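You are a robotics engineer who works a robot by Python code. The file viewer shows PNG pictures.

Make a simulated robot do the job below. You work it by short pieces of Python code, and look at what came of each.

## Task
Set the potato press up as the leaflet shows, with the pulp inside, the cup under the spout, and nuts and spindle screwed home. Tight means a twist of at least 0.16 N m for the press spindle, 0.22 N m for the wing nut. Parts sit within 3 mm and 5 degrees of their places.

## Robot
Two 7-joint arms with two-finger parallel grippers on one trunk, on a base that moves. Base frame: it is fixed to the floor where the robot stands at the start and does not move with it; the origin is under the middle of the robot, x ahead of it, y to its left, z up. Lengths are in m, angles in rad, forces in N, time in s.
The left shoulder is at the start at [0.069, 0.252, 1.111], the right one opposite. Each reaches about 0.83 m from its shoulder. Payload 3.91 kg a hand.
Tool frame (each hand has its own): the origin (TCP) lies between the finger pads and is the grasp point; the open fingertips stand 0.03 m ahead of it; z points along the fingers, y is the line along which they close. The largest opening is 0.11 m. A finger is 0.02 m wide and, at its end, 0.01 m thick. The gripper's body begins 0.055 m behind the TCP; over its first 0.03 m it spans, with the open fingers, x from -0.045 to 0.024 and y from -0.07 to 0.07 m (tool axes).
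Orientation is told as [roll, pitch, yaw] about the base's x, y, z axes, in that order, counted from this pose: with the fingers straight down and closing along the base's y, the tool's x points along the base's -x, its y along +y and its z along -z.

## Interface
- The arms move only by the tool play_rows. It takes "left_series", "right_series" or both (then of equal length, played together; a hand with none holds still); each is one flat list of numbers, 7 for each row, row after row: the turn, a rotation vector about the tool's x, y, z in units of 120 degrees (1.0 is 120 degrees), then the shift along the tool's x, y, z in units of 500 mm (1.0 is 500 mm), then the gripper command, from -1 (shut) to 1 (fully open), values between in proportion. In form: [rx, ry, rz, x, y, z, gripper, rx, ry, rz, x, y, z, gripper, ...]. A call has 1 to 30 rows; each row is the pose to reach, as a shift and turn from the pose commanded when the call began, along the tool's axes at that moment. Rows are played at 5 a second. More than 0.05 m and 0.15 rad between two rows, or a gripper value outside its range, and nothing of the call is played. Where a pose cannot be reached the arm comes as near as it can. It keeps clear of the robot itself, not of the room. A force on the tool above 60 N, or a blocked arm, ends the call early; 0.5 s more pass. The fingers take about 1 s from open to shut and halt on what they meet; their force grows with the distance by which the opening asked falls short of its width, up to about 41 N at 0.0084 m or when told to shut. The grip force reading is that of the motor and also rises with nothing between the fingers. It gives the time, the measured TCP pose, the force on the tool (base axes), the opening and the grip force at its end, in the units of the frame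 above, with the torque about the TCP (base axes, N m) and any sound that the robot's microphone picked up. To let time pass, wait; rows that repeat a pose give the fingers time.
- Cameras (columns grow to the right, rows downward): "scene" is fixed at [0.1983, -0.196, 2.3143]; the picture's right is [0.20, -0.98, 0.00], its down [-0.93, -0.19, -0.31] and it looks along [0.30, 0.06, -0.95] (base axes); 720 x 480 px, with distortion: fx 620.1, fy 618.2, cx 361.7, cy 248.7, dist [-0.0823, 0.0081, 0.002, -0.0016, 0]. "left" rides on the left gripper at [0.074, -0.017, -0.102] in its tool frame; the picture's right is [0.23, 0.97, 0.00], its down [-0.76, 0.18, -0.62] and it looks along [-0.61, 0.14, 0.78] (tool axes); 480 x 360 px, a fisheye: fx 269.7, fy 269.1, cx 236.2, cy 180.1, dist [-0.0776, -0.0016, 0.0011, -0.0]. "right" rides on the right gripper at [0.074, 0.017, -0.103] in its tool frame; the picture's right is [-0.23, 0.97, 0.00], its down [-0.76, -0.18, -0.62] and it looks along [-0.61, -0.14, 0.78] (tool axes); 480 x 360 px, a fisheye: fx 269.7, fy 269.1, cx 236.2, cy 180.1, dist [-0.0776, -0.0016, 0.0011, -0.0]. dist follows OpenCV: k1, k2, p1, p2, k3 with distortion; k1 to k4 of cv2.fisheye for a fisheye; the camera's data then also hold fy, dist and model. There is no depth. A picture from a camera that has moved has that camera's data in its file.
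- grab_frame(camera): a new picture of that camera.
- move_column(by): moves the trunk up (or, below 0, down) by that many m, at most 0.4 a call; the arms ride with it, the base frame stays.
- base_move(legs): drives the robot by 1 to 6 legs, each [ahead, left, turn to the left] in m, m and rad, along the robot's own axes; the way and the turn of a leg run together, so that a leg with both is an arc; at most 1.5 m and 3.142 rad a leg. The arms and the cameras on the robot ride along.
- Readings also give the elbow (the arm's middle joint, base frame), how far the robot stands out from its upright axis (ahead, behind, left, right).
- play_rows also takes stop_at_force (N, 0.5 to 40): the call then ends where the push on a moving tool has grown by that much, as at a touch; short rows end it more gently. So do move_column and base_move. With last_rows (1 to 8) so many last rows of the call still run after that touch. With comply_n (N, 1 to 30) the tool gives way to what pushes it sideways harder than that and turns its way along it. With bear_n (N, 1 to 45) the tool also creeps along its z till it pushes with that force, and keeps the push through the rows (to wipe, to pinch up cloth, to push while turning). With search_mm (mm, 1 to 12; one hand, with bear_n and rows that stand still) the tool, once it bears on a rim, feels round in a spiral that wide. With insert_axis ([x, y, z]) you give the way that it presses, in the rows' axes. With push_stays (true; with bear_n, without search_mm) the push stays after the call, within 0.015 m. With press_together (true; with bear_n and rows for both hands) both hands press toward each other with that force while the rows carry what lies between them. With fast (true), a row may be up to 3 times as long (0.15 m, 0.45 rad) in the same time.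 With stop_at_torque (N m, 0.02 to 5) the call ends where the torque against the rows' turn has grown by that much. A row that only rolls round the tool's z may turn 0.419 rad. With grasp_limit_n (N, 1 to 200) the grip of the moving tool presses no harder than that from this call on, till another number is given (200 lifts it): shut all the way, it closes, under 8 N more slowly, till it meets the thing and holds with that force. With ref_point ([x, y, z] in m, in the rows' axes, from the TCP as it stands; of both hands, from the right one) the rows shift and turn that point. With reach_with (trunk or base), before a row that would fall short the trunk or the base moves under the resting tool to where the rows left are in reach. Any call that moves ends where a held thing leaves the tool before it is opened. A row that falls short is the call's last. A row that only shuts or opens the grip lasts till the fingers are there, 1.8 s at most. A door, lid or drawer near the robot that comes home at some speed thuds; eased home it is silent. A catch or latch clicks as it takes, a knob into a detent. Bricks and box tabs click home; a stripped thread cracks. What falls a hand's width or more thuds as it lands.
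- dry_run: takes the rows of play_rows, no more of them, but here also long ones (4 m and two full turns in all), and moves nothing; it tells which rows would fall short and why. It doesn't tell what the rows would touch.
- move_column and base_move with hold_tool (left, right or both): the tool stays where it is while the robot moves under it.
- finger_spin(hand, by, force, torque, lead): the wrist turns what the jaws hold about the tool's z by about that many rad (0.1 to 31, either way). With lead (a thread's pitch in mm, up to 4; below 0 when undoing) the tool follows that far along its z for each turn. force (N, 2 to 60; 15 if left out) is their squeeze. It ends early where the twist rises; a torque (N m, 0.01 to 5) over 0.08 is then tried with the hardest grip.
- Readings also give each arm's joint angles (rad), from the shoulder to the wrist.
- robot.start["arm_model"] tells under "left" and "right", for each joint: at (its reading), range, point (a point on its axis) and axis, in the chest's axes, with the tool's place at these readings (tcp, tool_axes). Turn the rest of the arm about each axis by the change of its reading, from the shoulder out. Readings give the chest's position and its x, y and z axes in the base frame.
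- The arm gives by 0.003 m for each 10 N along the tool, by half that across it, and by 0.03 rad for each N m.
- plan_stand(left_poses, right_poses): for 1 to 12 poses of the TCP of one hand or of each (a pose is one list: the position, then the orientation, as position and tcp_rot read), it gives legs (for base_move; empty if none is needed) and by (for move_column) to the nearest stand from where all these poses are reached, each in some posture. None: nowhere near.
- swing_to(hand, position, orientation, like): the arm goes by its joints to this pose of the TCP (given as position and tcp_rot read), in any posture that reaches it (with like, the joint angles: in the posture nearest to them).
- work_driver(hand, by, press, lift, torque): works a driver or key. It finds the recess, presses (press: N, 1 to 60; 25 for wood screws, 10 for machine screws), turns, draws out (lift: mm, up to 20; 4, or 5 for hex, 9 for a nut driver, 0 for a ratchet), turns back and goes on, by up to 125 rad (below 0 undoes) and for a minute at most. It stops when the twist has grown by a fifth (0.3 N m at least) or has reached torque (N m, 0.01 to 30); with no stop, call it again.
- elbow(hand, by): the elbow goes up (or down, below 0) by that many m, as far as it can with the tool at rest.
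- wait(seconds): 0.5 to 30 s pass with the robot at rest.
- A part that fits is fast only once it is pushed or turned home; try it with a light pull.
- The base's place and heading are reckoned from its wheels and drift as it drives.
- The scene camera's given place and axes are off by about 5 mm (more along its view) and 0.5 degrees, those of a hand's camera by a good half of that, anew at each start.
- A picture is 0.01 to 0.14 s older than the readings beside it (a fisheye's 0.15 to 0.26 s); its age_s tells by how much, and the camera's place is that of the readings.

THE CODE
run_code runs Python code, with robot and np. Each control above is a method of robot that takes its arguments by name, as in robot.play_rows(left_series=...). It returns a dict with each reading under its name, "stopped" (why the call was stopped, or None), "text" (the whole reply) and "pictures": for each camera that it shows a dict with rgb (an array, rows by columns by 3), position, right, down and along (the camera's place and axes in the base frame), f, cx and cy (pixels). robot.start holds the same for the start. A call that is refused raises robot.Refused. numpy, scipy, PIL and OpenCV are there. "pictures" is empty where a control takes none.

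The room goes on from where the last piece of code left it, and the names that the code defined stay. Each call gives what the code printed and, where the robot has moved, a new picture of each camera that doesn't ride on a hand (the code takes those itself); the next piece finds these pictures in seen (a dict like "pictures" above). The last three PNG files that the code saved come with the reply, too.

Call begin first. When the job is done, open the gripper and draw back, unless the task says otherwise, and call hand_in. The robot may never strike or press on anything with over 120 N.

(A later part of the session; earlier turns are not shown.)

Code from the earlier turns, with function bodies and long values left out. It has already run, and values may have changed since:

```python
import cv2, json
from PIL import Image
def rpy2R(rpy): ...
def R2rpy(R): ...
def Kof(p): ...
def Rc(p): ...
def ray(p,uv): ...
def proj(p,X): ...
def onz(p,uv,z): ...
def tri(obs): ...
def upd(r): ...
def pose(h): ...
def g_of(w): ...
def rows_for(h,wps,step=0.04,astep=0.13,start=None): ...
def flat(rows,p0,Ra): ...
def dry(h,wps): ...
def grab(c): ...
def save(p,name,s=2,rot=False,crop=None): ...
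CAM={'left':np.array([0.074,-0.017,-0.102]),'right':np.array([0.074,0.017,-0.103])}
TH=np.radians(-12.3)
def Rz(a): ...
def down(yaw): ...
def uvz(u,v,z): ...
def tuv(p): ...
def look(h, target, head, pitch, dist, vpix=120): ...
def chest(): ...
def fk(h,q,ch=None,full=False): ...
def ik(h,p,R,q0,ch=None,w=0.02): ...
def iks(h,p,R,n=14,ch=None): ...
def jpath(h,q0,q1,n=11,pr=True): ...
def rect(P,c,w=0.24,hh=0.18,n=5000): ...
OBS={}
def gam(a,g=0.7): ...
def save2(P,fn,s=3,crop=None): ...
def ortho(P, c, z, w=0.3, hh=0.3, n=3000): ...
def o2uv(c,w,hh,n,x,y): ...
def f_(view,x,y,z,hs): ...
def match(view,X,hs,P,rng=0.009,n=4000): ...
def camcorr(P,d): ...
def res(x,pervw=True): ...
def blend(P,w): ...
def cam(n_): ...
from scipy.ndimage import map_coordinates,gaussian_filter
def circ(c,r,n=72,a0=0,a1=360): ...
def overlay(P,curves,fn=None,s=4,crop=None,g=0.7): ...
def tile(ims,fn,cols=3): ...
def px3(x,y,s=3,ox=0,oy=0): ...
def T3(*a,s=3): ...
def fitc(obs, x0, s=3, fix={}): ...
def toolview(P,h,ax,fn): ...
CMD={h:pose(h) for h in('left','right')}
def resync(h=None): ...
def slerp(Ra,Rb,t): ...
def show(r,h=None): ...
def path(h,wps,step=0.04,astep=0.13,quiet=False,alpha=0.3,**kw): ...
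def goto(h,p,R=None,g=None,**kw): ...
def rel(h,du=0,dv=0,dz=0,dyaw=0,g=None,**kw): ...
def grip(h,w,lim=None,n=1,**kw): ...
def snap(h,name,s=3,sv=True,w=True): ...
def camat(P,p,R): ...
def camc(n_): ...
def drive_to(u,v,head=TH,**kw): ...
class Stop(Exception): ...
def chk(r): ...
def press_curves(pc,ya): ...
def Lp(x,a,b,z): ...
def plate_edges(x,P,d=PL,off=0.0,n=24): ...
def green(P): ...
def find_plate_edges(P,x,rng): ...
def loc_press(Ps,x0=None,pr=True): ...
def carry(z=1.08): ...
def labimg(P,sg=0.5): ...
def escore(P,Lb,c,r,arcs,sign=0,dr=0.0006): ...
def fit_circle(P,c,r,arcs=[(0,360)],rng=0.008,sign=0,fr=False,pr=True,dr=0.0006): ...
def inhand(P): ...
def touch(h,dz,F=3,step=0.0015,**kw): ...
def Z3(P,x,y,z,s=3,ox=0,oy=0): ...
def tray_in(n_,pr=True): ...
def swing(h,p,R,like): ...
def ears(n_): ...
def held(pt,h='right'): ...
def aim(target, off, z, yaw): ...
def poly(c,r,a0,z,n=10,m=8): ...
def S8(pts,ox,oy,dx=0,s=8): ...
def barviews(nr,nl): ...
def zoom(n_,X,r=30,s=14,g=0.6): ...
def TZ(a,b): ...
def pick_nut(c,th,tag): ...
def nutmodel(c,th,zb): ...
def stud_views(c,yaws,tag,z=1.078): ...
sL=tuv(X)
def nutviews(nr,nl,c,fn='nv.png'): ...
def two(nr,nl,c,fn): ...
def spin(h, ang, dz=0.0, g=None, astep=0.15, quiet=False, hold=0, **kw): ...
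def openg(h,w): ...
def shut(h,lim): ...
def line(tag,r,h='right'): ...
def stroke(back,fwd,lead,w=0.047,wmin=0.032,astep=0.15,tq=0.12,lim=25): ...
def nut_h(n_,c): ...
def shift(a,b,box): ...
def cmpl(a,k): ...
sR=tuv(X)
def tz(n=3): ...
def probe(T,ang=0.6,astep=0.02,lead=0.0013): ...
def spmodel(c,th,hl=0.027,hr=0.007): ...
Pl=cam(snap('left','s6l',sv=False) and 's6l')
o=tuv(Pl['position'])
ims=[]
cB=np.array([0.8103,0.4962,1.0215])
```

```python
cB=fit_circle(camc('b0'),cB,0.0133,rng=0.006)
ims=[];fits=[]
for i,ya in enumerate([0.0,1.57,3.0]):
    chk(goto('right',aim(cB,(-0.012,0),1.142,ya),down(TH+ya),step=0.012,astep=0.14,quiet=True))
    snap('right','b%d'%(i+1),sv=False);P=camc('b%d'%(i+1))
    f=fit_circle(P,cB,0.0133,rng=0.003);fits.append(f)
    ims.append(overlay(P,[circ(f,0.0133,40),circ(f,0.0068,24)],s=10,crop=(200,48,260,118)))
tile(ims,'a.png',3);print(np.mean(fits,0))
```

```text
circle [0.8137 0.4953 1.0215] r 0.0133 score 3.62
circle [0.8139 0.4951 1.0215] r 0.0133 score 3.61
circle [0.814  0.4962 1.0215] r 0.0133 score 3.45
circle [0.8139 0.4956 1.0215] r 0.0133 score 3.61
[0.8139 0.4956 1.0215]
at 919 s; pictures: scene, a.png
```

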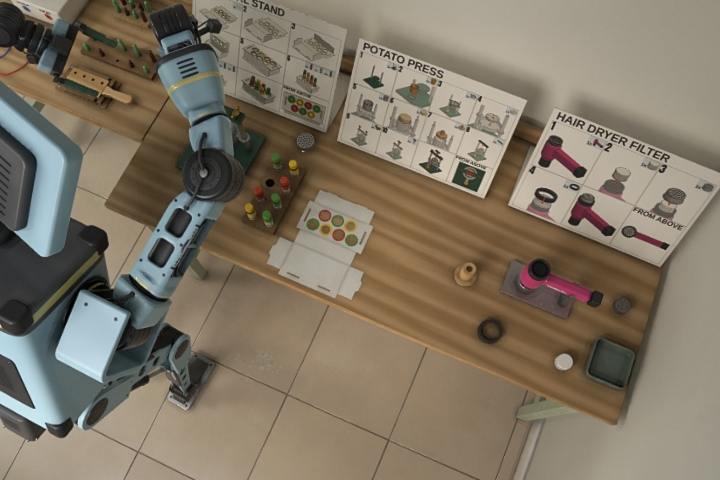

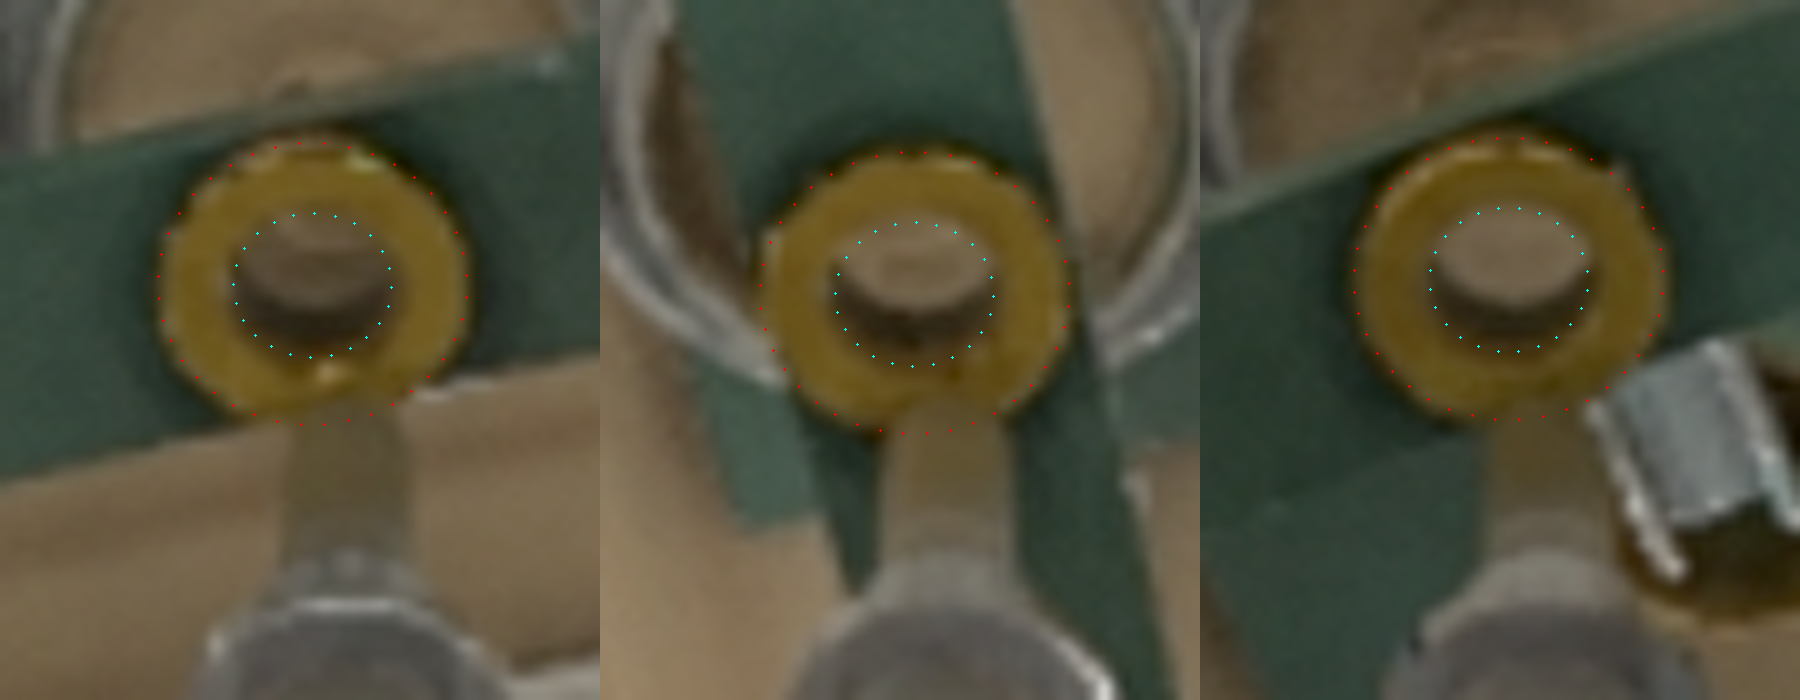

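```python
cB=np.mean(fits,0)
p,R=look('left',uvz(cB[0],cB[1],1.01),TH-0.95,np.radians(8),0.34,100)
print(tuv(p), tuv(p+R@CAM['left']), [tuv(p+R@np.array([0,s*0.06,0.03])) for s in (1,-1)])
d=dry('left',[(p,R)])
if 'every row is in reach' in d['text']: chk(goto('left',p,R,step=0.02,quiet=True))
ya=3.0
chk(goto('right',uvz(cB[0],cB[1],1.138),down(TH+ya),step=0.005,quiet=True))
r=goto('right',uvz(cB[0],cB[1],1.115),down(TH+ya),step=0.002,alpha=0,stop_at_force=2.5)
snap('right','b4',sv=False);snap('left','b4l',sv=False)
def side(n,fn=None,s=8):
    P=camc(n);m_=np.round(proj(P,uvz(cB[0],cB[1],1.01))).astype(int)
    im=cv2.resize(gam(OBS[n]['rgb'],0.6)[max(0,m_[1]-60):m_[1]+65,m_[0]-50:m_[0]+50],None,fx=s,fy=s,interpolation=cv2.INTER_CUBIC)[::-1,::-1]
    if fn: Image.fromarray(im).save(fn)
    return im
tile([side('b4l'),cv2.resize(gam(OBS['b4']['rgb'],0.6)[50:175,180:280],None,fx=8,fy=8,interpolation=cv2.INTER_CUBIC)],'a.png',2)
```

```text
[0.6909 0.6666 1.0725] [0.6181 0.7695 1.0573] [array([0.7575, 0.6738, 1.0696]), array([0.6546, 0.6168, 1.0459])]
every row is in reach
right uvz [0.8147 0.4955 1.1141] rp [0.001 0.   ] yaw-TH 2.996 F [ 0.3  0.2 -1.5] T [-0.05  0.03 -0.01] op 0.0551 gf 32.1 q [2.278, 0.251, -1.559, 1.038, 1.754, -1.77, -2.192]
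  t 924.8 stopped None ["right joints allow a turn about the tool's z of: [5.411, -0.698]"]
at 926 s; pictures: scene, a.png
```

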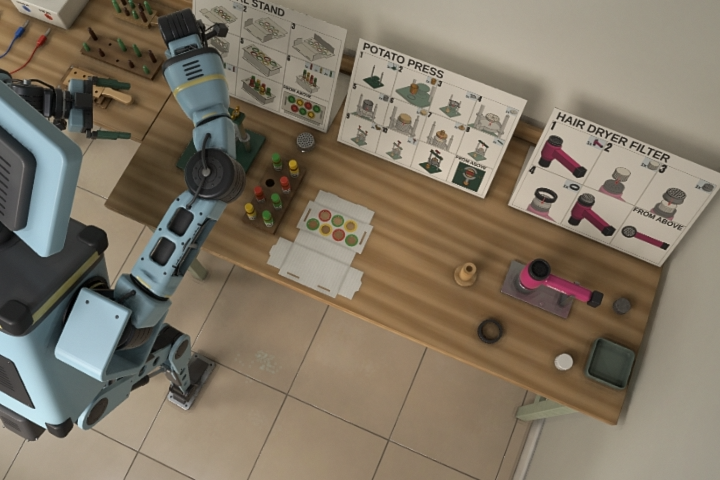

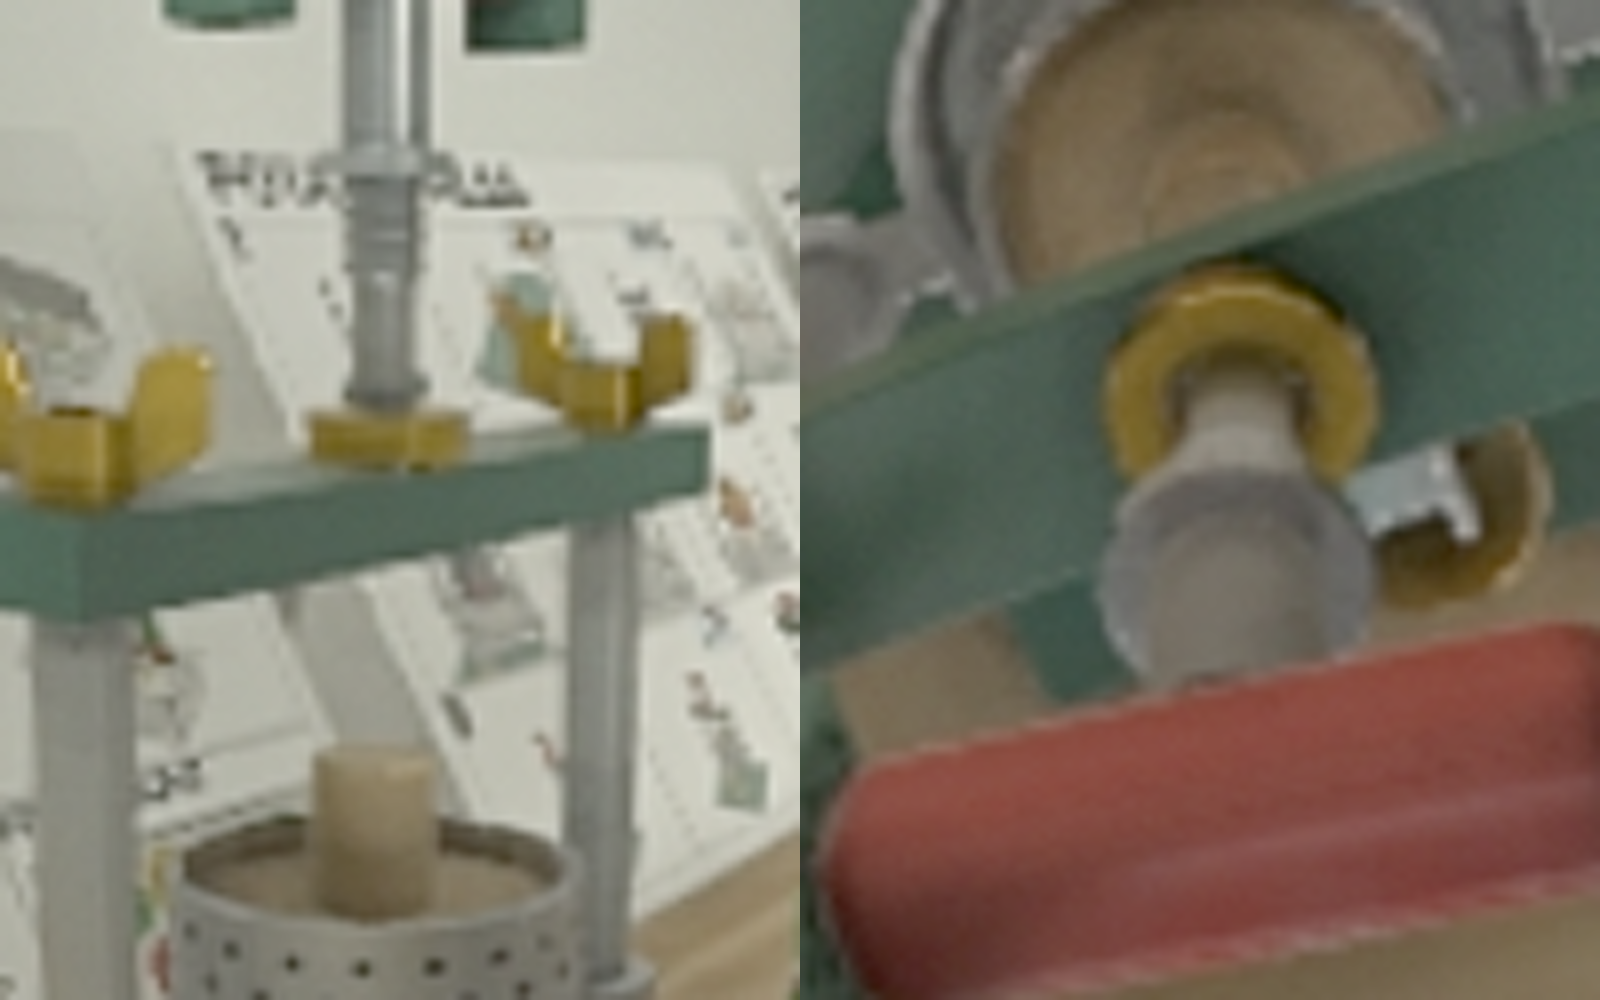

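```python
chk(goto('right',uvz(cB[0],cB[1],1.096),down(TH+ya),step=0.002,alpha=0,stop_at_force=2.5))
r=touch('right',-0.018,F=2.5,step=0.0007)
r=upd(robot.wait(seconds=0.5));line('w',r);print(r['right_mean force'])
snap('right','b5',sv=False);snap('left','b5l',sv=False)
tile([side('b5l'),cv2.resize(gam(OBS['b5']['rgb'],0.6)[50:175,180:280],None,fx=8,fy=8,interpolation=cv2.INTER_CUBIC)],'a.png',2)
```

```text
right uvz [0.8135 0.4947 1.0967] rp [0.001 0.   ] yaw-TH 2.996 F [-0.1  1.4 -1.2] T [0.08 0.03 0.  ] op 0.0551 gf 32.0 q [2.248, 0.269, -1.56, 1.079, 1.737, -1.742, -2.175]
  t 928.2 stopped None ["right joints allow a turn about the tool's z of: [5.236, -0.698]"]
right uvz [0.813  0.4957 1.0934] rp [0.001 0.   ] yaw-TH 2.996 F [ 0.9  0.7 -0.5] T [ 0.06 -0.02  0.  ] op 0.0551 gf 31.8 q [2.244, 0.269, -1.56, 1.079, 1.737, -1.74, -2.175]
  t 929.3 stopped stopped in row 3 (right hand): the force on the tool changed by as much as was asked; the commanded pose now lies on the row's line, as far along as the tool got ["right joints allow a turn about the tool's z of: [5.236, -0.698]", "stopped in row 3 (right hand): the force on the tool changed by as much as was asked; the commanded pose now lies on the row's line, as far along as the tool got"]
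w z 1.0934 yaw 3.00 F [ 0.3  0.8 -1.4] Tz 0.0 op 0.0551 gf 32.0 q6,7 [-1.74, -2.175] []
[0.25, 1.17, -1.29]
at 931 s; pictures: scene, a.png
```

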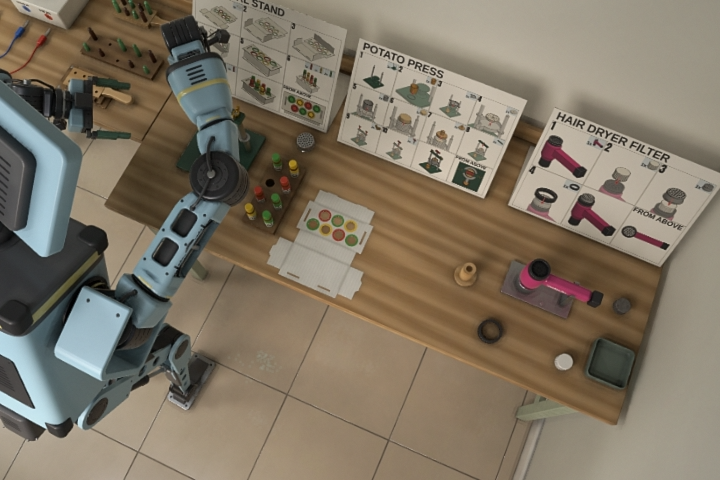

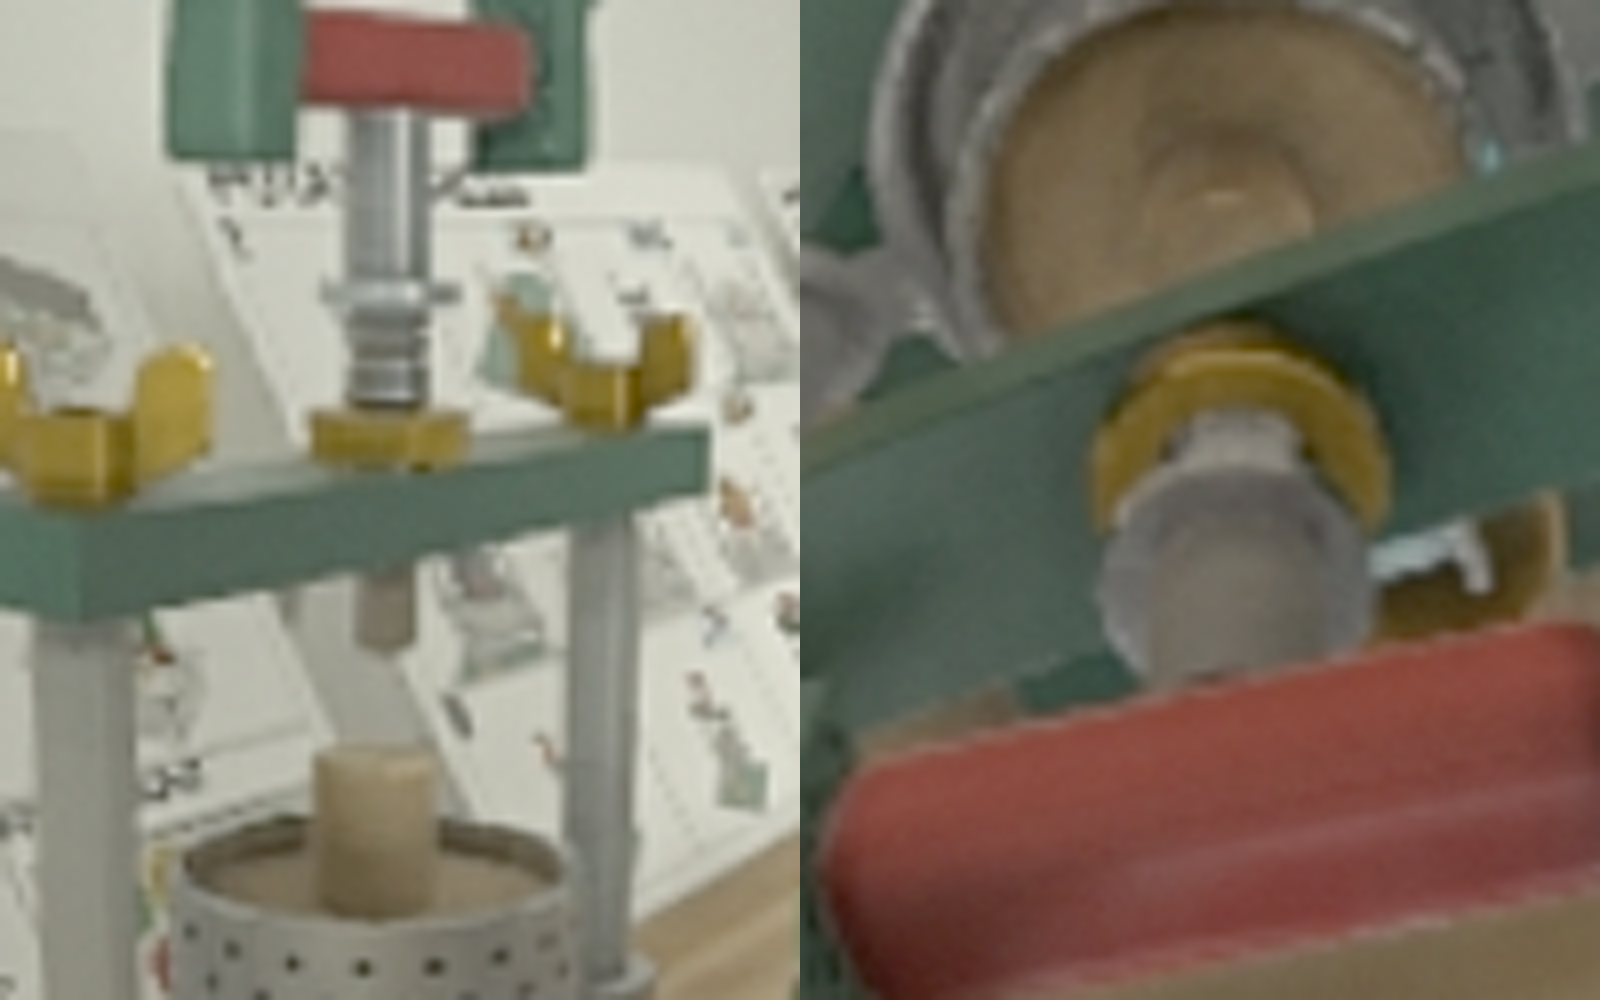

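```python
chk(rel('right',dv=0.0005,du=0.0001,step=0.001,quiet=True))
r=upd(robot.wait(seconds=1));line('w',r);print(tuv(np.array(r['right_mean force'])),r['right_torque'])
r=touch('right',-0.006,F=3,step=0.0005)
r=upd(robot.wait(seconds=1));line('w',r);print(tuv(np.array(r['right_mean force'])),r['right_torque'])
```

```text
w z 1.0934 yaw 3.00 F [ 0.4 -3.  -2.4] Tz 0.01 op 0.0551 gf 32.0 q6,7 [-1.74, -2.173] []
[ 0.7902 -2.0282 -2.32  ] [0.05, 0.06, 0.01]
right uvz [0.813  0.4957 1.0934] rp [0.001 0.   ] yaw-TH 2.996 F [ 1.1 -2.9 -0.3] T [0.11 0.05 0.  ] op 0.0551 gf 31.6 q [2.244, 0.267, -1.559, 1.079, 1.733, -1.742, -2.173]
  t 933.2 stopped stopped in row 2 (right hand): the force on the tool changed by as much as was asked; the commanded pose now lies on the row's line, as far along as the tool got ["right joints allow a turn about the tool's z of: [5.236, -0.698]", "stopped in row 2 (right hand): the force on the tool changed by as much as was asked; the commanded pose now lies on the row's line, as far along as the tool got"]
w z 1.0934 yaw 3.00 F [ 1.  -2.7 -0.6] Tz 0.06 op 0.0551 gf 32.2 q6,7 [-1.742, -2.173] []
[ 0.8235 -2.9319 -0.38  ] [0.03, 0.04, 0.06]
at 934 s; pictures: scene
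```

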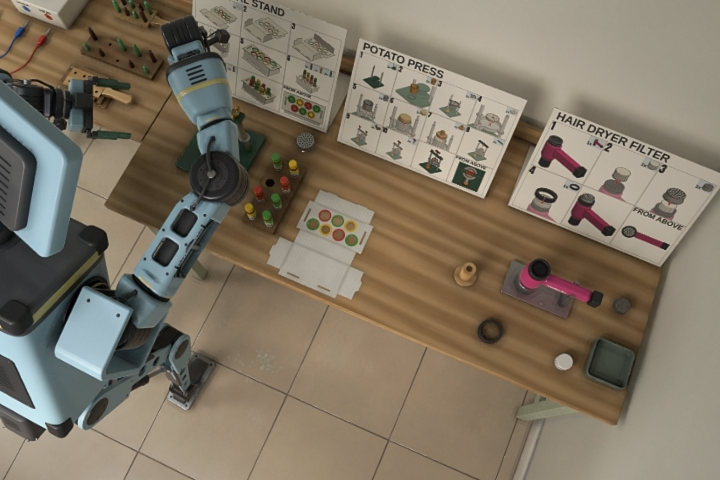

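```python
chk(rel('right',dv=-0.00035,du=0.0001,step=0.001,quiet=True))
r=upd(robot.wait(seconds=1));line('w',r);print(tuv(np.array(r['right_mean force'])),r['right_torque'])
def sp_z(n):
    # height of the rod's tip and of the knob's top from the left camera
    P=camc(n);a=P['rgb'].astype(float).mean(2);zs=np.arange(0.96,1.002,0.0001)
    uv=proj(P,np.array([uvz(cB[0],cB[1],z) for z in zs]));return zs,map_coordinates(a,uv[:,::-1].T,order=1)
for i in range(3):
    r=spin('right',1.55,0,astep=0.1,hold=2,bear_n=4,stop_at_torque=0.12,quiet=True);line('turn',r);print('   ',tuv(np.array(r['right_position'])),r.get('right_mean force'))
    if i==0: print(r['text'])
    if r['stopped']: break
snap('right','b6',sv=False);snap('left','b6l',sv=False)
tile([side('b5l'),side('b6l')],'a.png',2)
```

```text
w z 1.0934 yaw 3.00 F [ 2.1 -2.7 -1.7] Tz 0.02 op 0.0551 gf 32.1 q6,7 [-1.742, -2.173] []
[ 0.7731 -2.513  -2.36  ] [0.04, 0.01, 0.02]
turn z 1.0931 yaw 1.45 F [ 1.  -1.1  3.1] Tz 0.04 op 0.0551 gf 32.0 q6,7 [-1.752, -0.628] []
    [0.8144 0.4965 1.0931] [0.91, -1.42, 2.97]
time_s: 939.3
left_position: [0.8154, 0.5033, 1.0717]
left_tcp_rot: [0.375, -1.01, -1.603]
left_contact_force: [1.1, 0.7, 0.1]
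left_mean force: [0.14, -0.11, -0.01]
left_torque: [0.02, 0.02, -0.01]
left_opening: 0.1099
left_grasp_force: 0.1
left_joint angles: [1.986, 0.876, -1.494, 2.246, 1.009, -0.698, 0.459]
left_elbow: [0.7255, 0.961, 1.1476]
right_position: [0.9015, 0.3116, 1.0931]
right_tcp_rot: [0.002, 0.002, 1.238]
right_contact_force: [0.7, -1.3, 3.1]
right_mean force: [0.91, -1.42, 2.97]
right_torque: [-0.05, 0.07, 0.04]
right_opening: 0.0551
right_grasp_force: 32.0
right_joint angles: [2.229, 0.265, -1.532, 1.075, 1.712, -1.752, -0.628]
right_elbow: [0.6361, 0.1644, 1.2256]
right joints allow a turn about the tool's z of: [3.665, -2.269]
trunk travel left (down, up): [-0.414, 0.1]
robot x, y, heading: [0.3322, 0.55, -0.217]
stands out: [0.666, 0.285, 0.554, 0.38]
chest position: [0.374, 0.539, 1.1602]
chest axes: [[0.8829, -0.1946, -0.4274], [0.2153, 0.9765, 0.0001], [0.4173, -0.0921, 0.9041]]
turn z 1.0913 yaw -0.10 F [ 4.4 -2.1  1.5] Tz 0.04 op 0.0551 gf 31.7 q6,7 [-1.765, 0.927] []
    [0.8143 0.4955 1.0913] [4.43, -2.76, 3.22]
turn z 1.0920 yaw -1.65 F [ 2.5 -2.8  3.2] Tz 0.01 op 0.0551 gf 31.6 q6,7 [-1.782, 2.48] []
    [0.8137 0.4942 1.092 ] [1.36, -2.78, 2.75]
at 948 s; pictures: scene, a.png
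```

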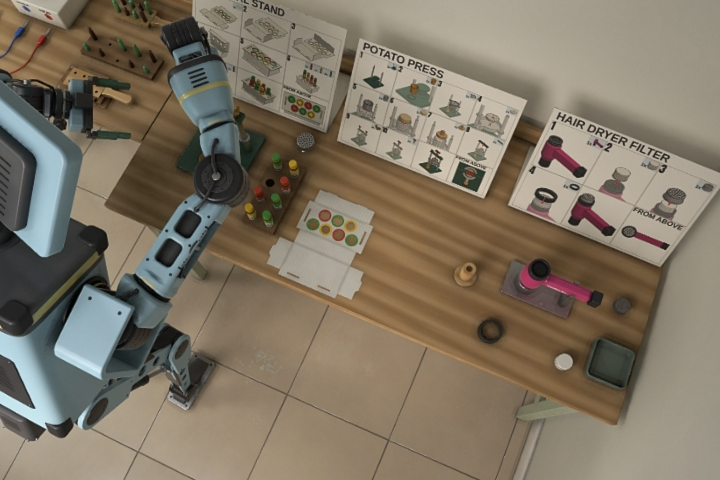

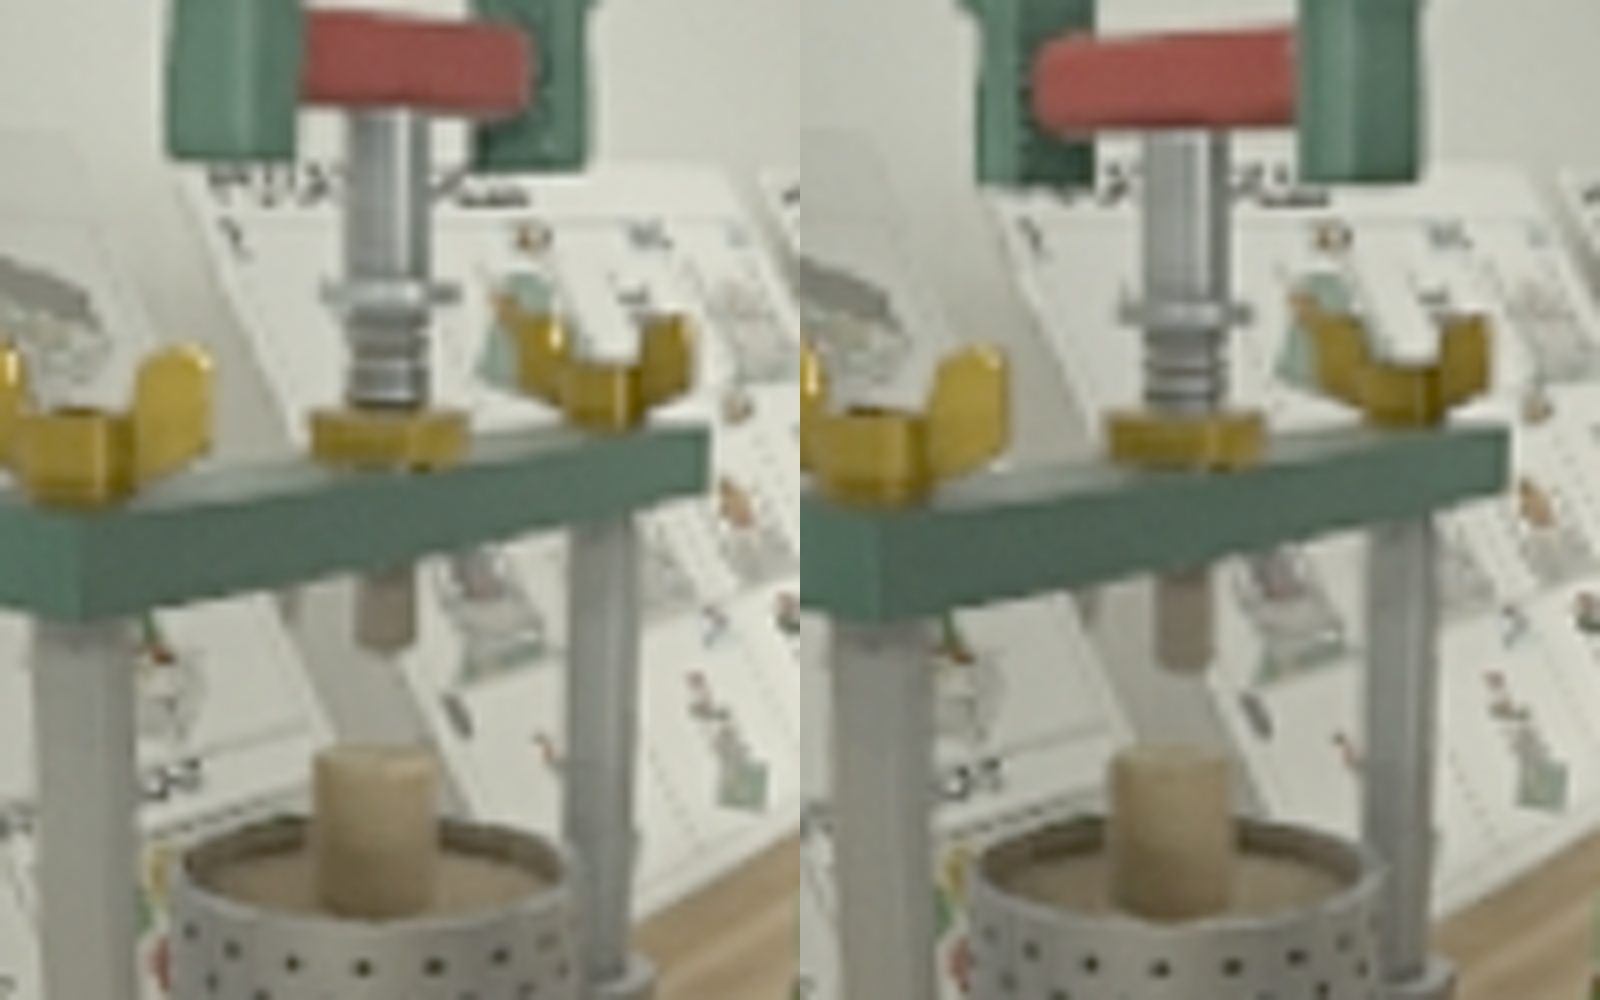

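```python
r=spin('right',0,-0.003,hold=2,quiet=True);line('pull',r);print(r.get('right_mean force'))
if r['right_mean force'][2]<-2.2:
    r=spin('right',0,0.0013,hold=2,quiet=True);line('back',r);print(r.get('right_mean force'))
    chk(rel('right',du=0.0002,dv=-0.0003,step=0.001,quiet=True))
    for i in range(4):
        r=stroke(np.pi,np.pi,0.004,w=0.069,wmin=0.052,astep=0.115,tq=0.10,lim=30);print('    ',tuv(np.array(r['right_mean force'])).round(1))
        if r['stopped']: break
snap('right','b7',sv=False);snap('left','b7l',sv=False)
tile([side('b7l'),cv2.resize(gam(OBS['b7']['rgb'],0.6)[70:195,170:300],None,fx=8,fy=8,interpolation=cv2.INTER_CUBIC)],'a.png',2)
```

```text
pull z 1.0920 yaw -1.65 F [ 1.3 -2.6 -1.7] Tz -0.01 op 0.0551 gf 32.4 q6,7 [-1.782, 2.482] []
[0.78, -2.73, -1.8]
at 950 s; pictures: scene
```

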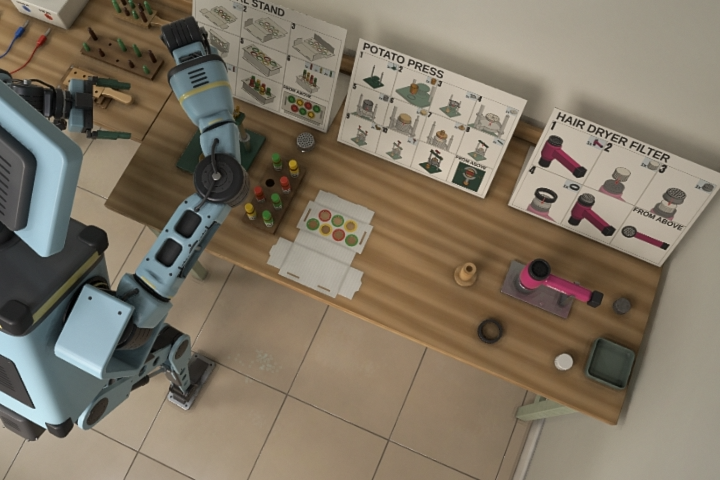

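```python
r=spin('right',0,-0.0015,hold=3,quiet=True);line('pull',r);print(r.get('right_mean force'))
snap('left','b8l',sv=False)
tile([side('b6l'),side('b8l')],'a.png',2)
```

```text
pull z 1.0920 yaw -1.65 F [ 0.7 -2.1 -3.9] Tz -0.03 op 0.0551 gf 31.9 q6,7 [-1.784, 2.482] []
[0.38, -2.49, -3.94]
at 951 s; pictures: scene, a.png
```

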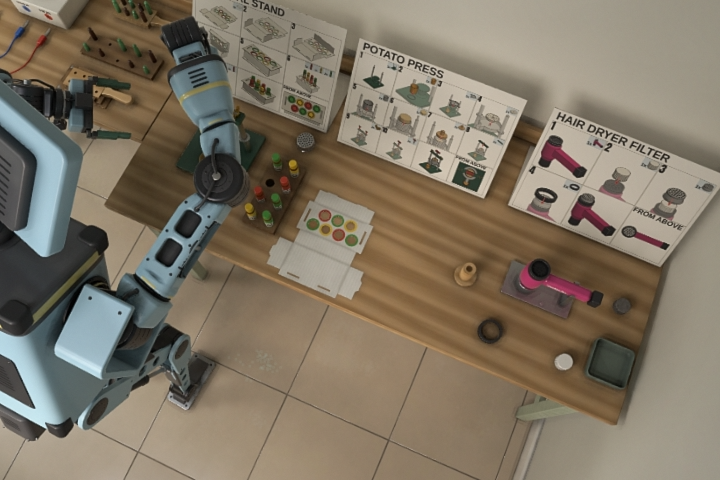

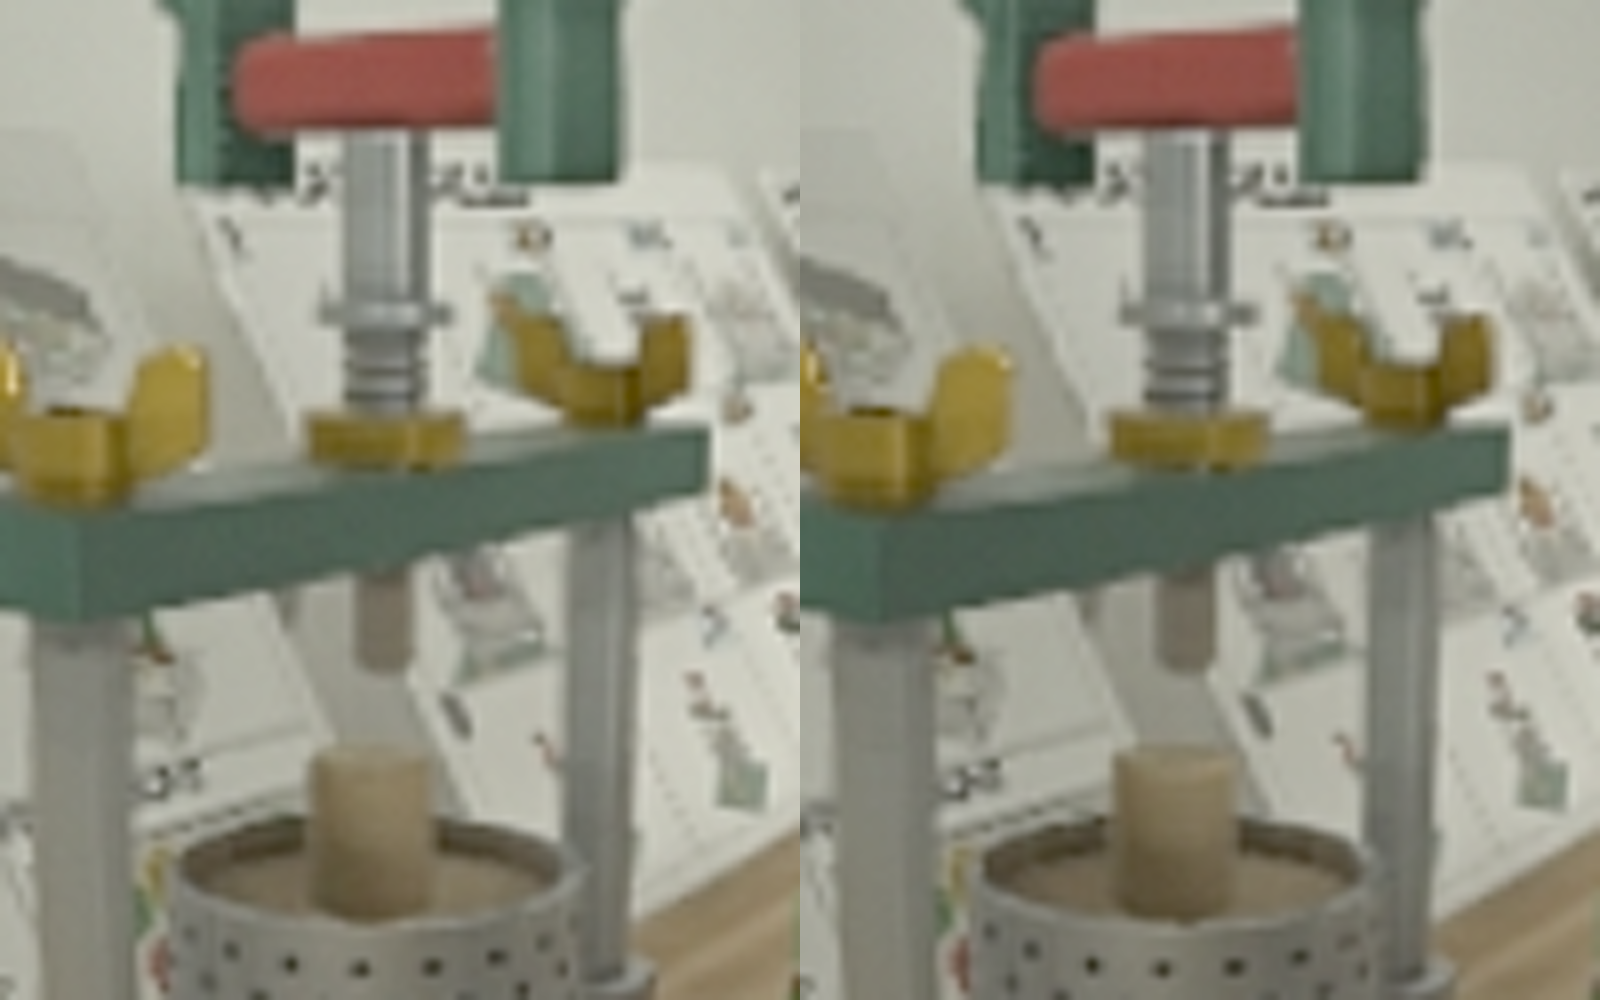

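```python
r=spin('right',0,0.0025,hold=2,quiet=True);line('back',r);print(r.get('right_mean force'))
chk(rel('right',du=0.0002,dv=-0.0004,step=0.001,quiet=True))
for i in range(4):
    r=stroke(np.pi,np.pi,0.004,w=0.069,wmin=0.052,astep=0.115,tq=0.10,lim=30);print('    ',tuv(np.array(r['right_mean force'])).round(1) if 'right_mean force' in r else '')
    if r['stopped']: break
snap('right','b9',sv=False);snap('left','b9l',sv=False)
tile([side('b9l'),cv2.resize(gam(OBS['b9']['rgb'],0.6)[70:210,175:295],None,fx=7,fy=7,interpolation=cv2.INTER_CUBIC)],'a.png',2)
```

```text
back z 1.0920 yaw -1.65 F [-0.2 -1.  -2.3] Tz -0.05 op 0.0551 gf 31.6 q6,7 [-1.782, 2.478] []
[-0.81, -0.95, -2.9]
stroke z 1.0900 yaw -1.65 F [ 0.5 -2.3 -0.5] Tz 0.03 op 0.0555 gf 27.9 q6,7 [-1.796, 2.477] []
     [ 0.6 -2.1 -0.3]
stroke z 1.0867 yaw -1.66 F [ 1.4 -3.6  1.2] Tz 0.02 op 0.0553 gf 23.9 q6,7 [-1.806, 2.484] []
     [ 1.1 -2.5  0.7]
stroke z 1.0860 yaw -1.65 F [-0.   0.1  0.3] Tz -0.03 op 0.0555 gf 26.2 q6,7 [-1.801, 2.489] []
     [0.8 0.6 0.2]
stroke z 1.0844 yaw -1.65 F [ 1.3 -3.4 -0.4] Tz -0.03 op 0.0557 gf 26.3 q6,7 [-1.813, 2.489] []
     [ 0.8 -2.4  0. ]
at 993 s; pictures: scene, a.png
```

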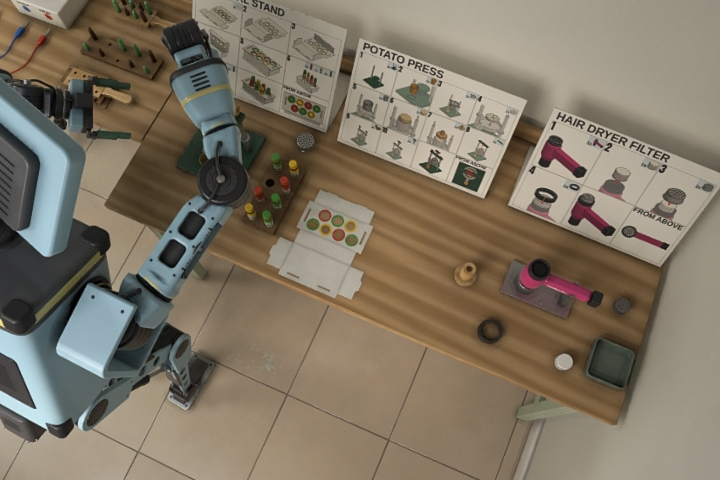

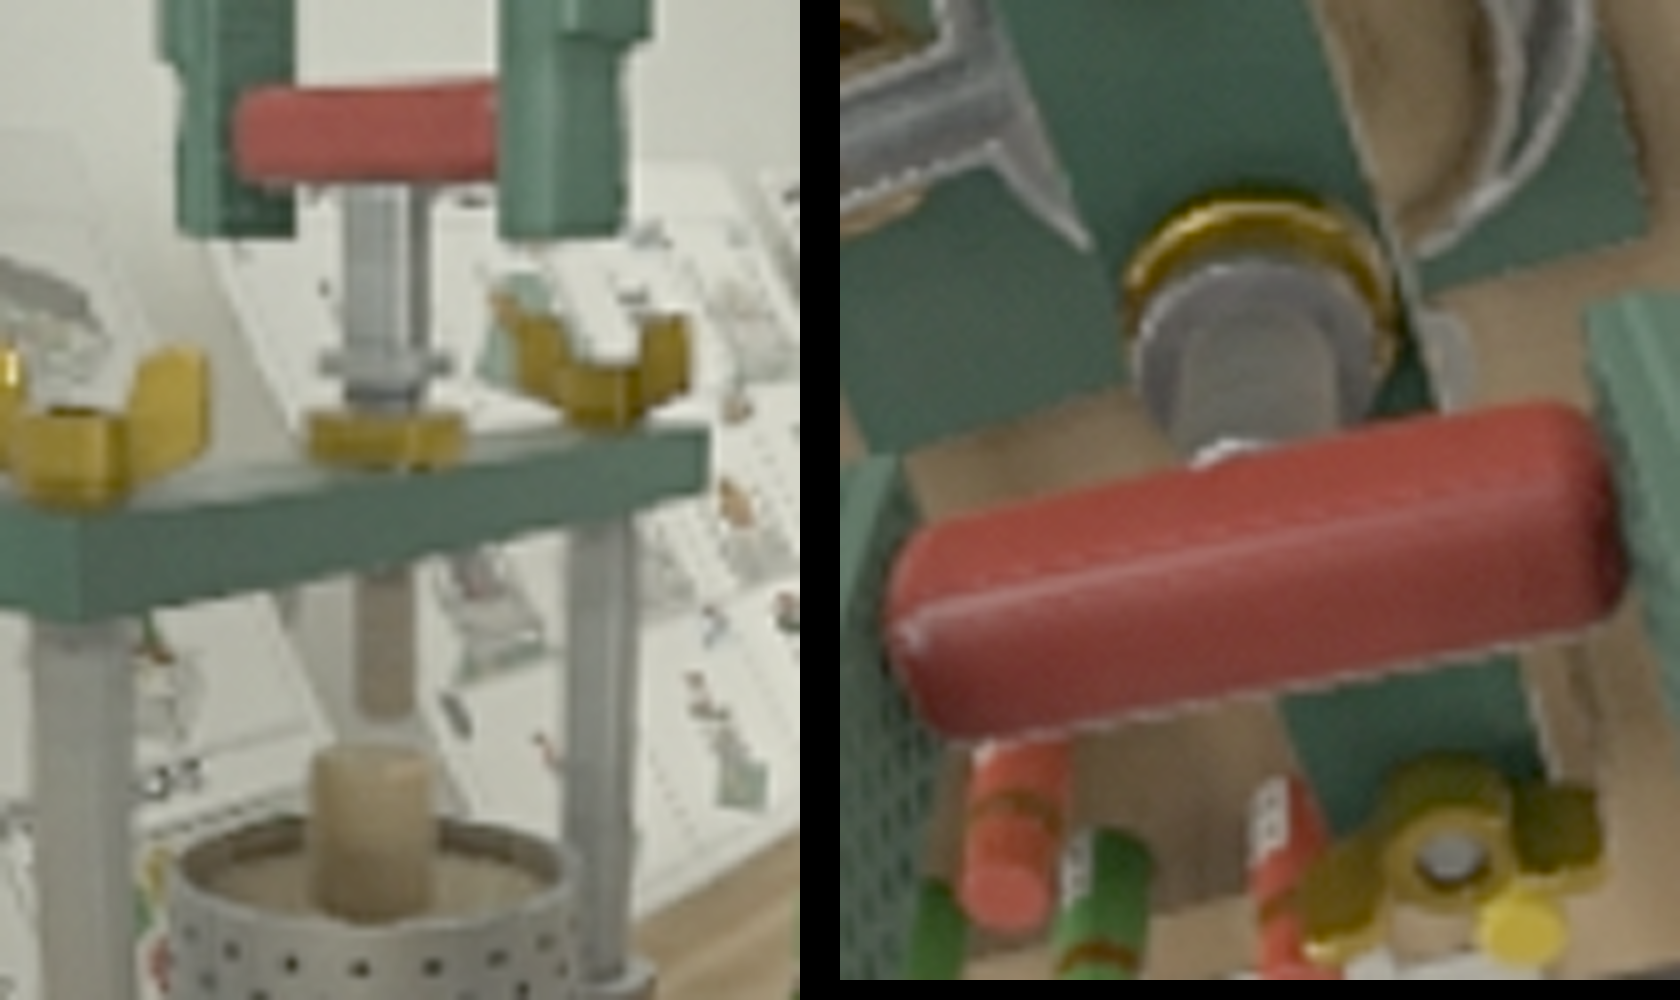

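```python
for i in range(4):
    r=stroke(np.pi,np.pi,0.004,w=0.069,wmin=0.052,astep=0.115,tq=0.09,lim=30);print('    ',tuv(np.array(r['right_mean force'])).round(1) if 'right_mean force' in r else '')
    if r['stopped']: break
snap('right','b10',sv=False);snap('left','b10l',sv=False)
tile([side('b10l'),cv2.resize(gam(OBS['b10']['rgb'],0.6)[70:210,175:295],None,fx=7,fy=7,interpolation=cv2.INTER_CUBIC)],'a.png',2)
```

```text
stroke z 1.0818 yaw -1.65 F [ 2.6 -1.3  3.6] Tz 0.04 op 0.0553 gf 25.9 q6,7 [-1.894, 2.492] []
     [ 1.6 -1.3  3.1]
stroke z 1.0787 yaw -1.65 F [ 0.3 -2.  -0.3] Tz 0.0 op 0.0555 gf 26.3 q6,7 [-1.817, 2.496] []
     [ 0.7 -1.9  0. ]
right uvz [0.8143 0.4949 1.0787] rp [ 0.    -0.002] yaw-TH 0.229 F [-0.5  0.4 -0.1] T [-0.01  0.03 -0.13] op 0.0556 gf 24.6 q [2.182, 0.272, -1.417, 1.101, 1.614, -1.808, 0.614]
  t 1020.8 stopped stopped in row 13 (right hand): the torque grew by the amount asked; the commanded pose is now the measured one ["right joints allow a turn about the tool's z of: [2.443, -3.491]", 'stopped in row 13 (right hand): the torque grew by the amount asked; the commanded pose is now the measured one']
stroke z 1.0787 yaw 0.23 F [-0.5  0.4 -0.1] Tz -0.13 op 0.0556 gf 24.6 q6,7 [-1.808, 0.614] []
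at 1022 s; pictures: scene, a.png
```

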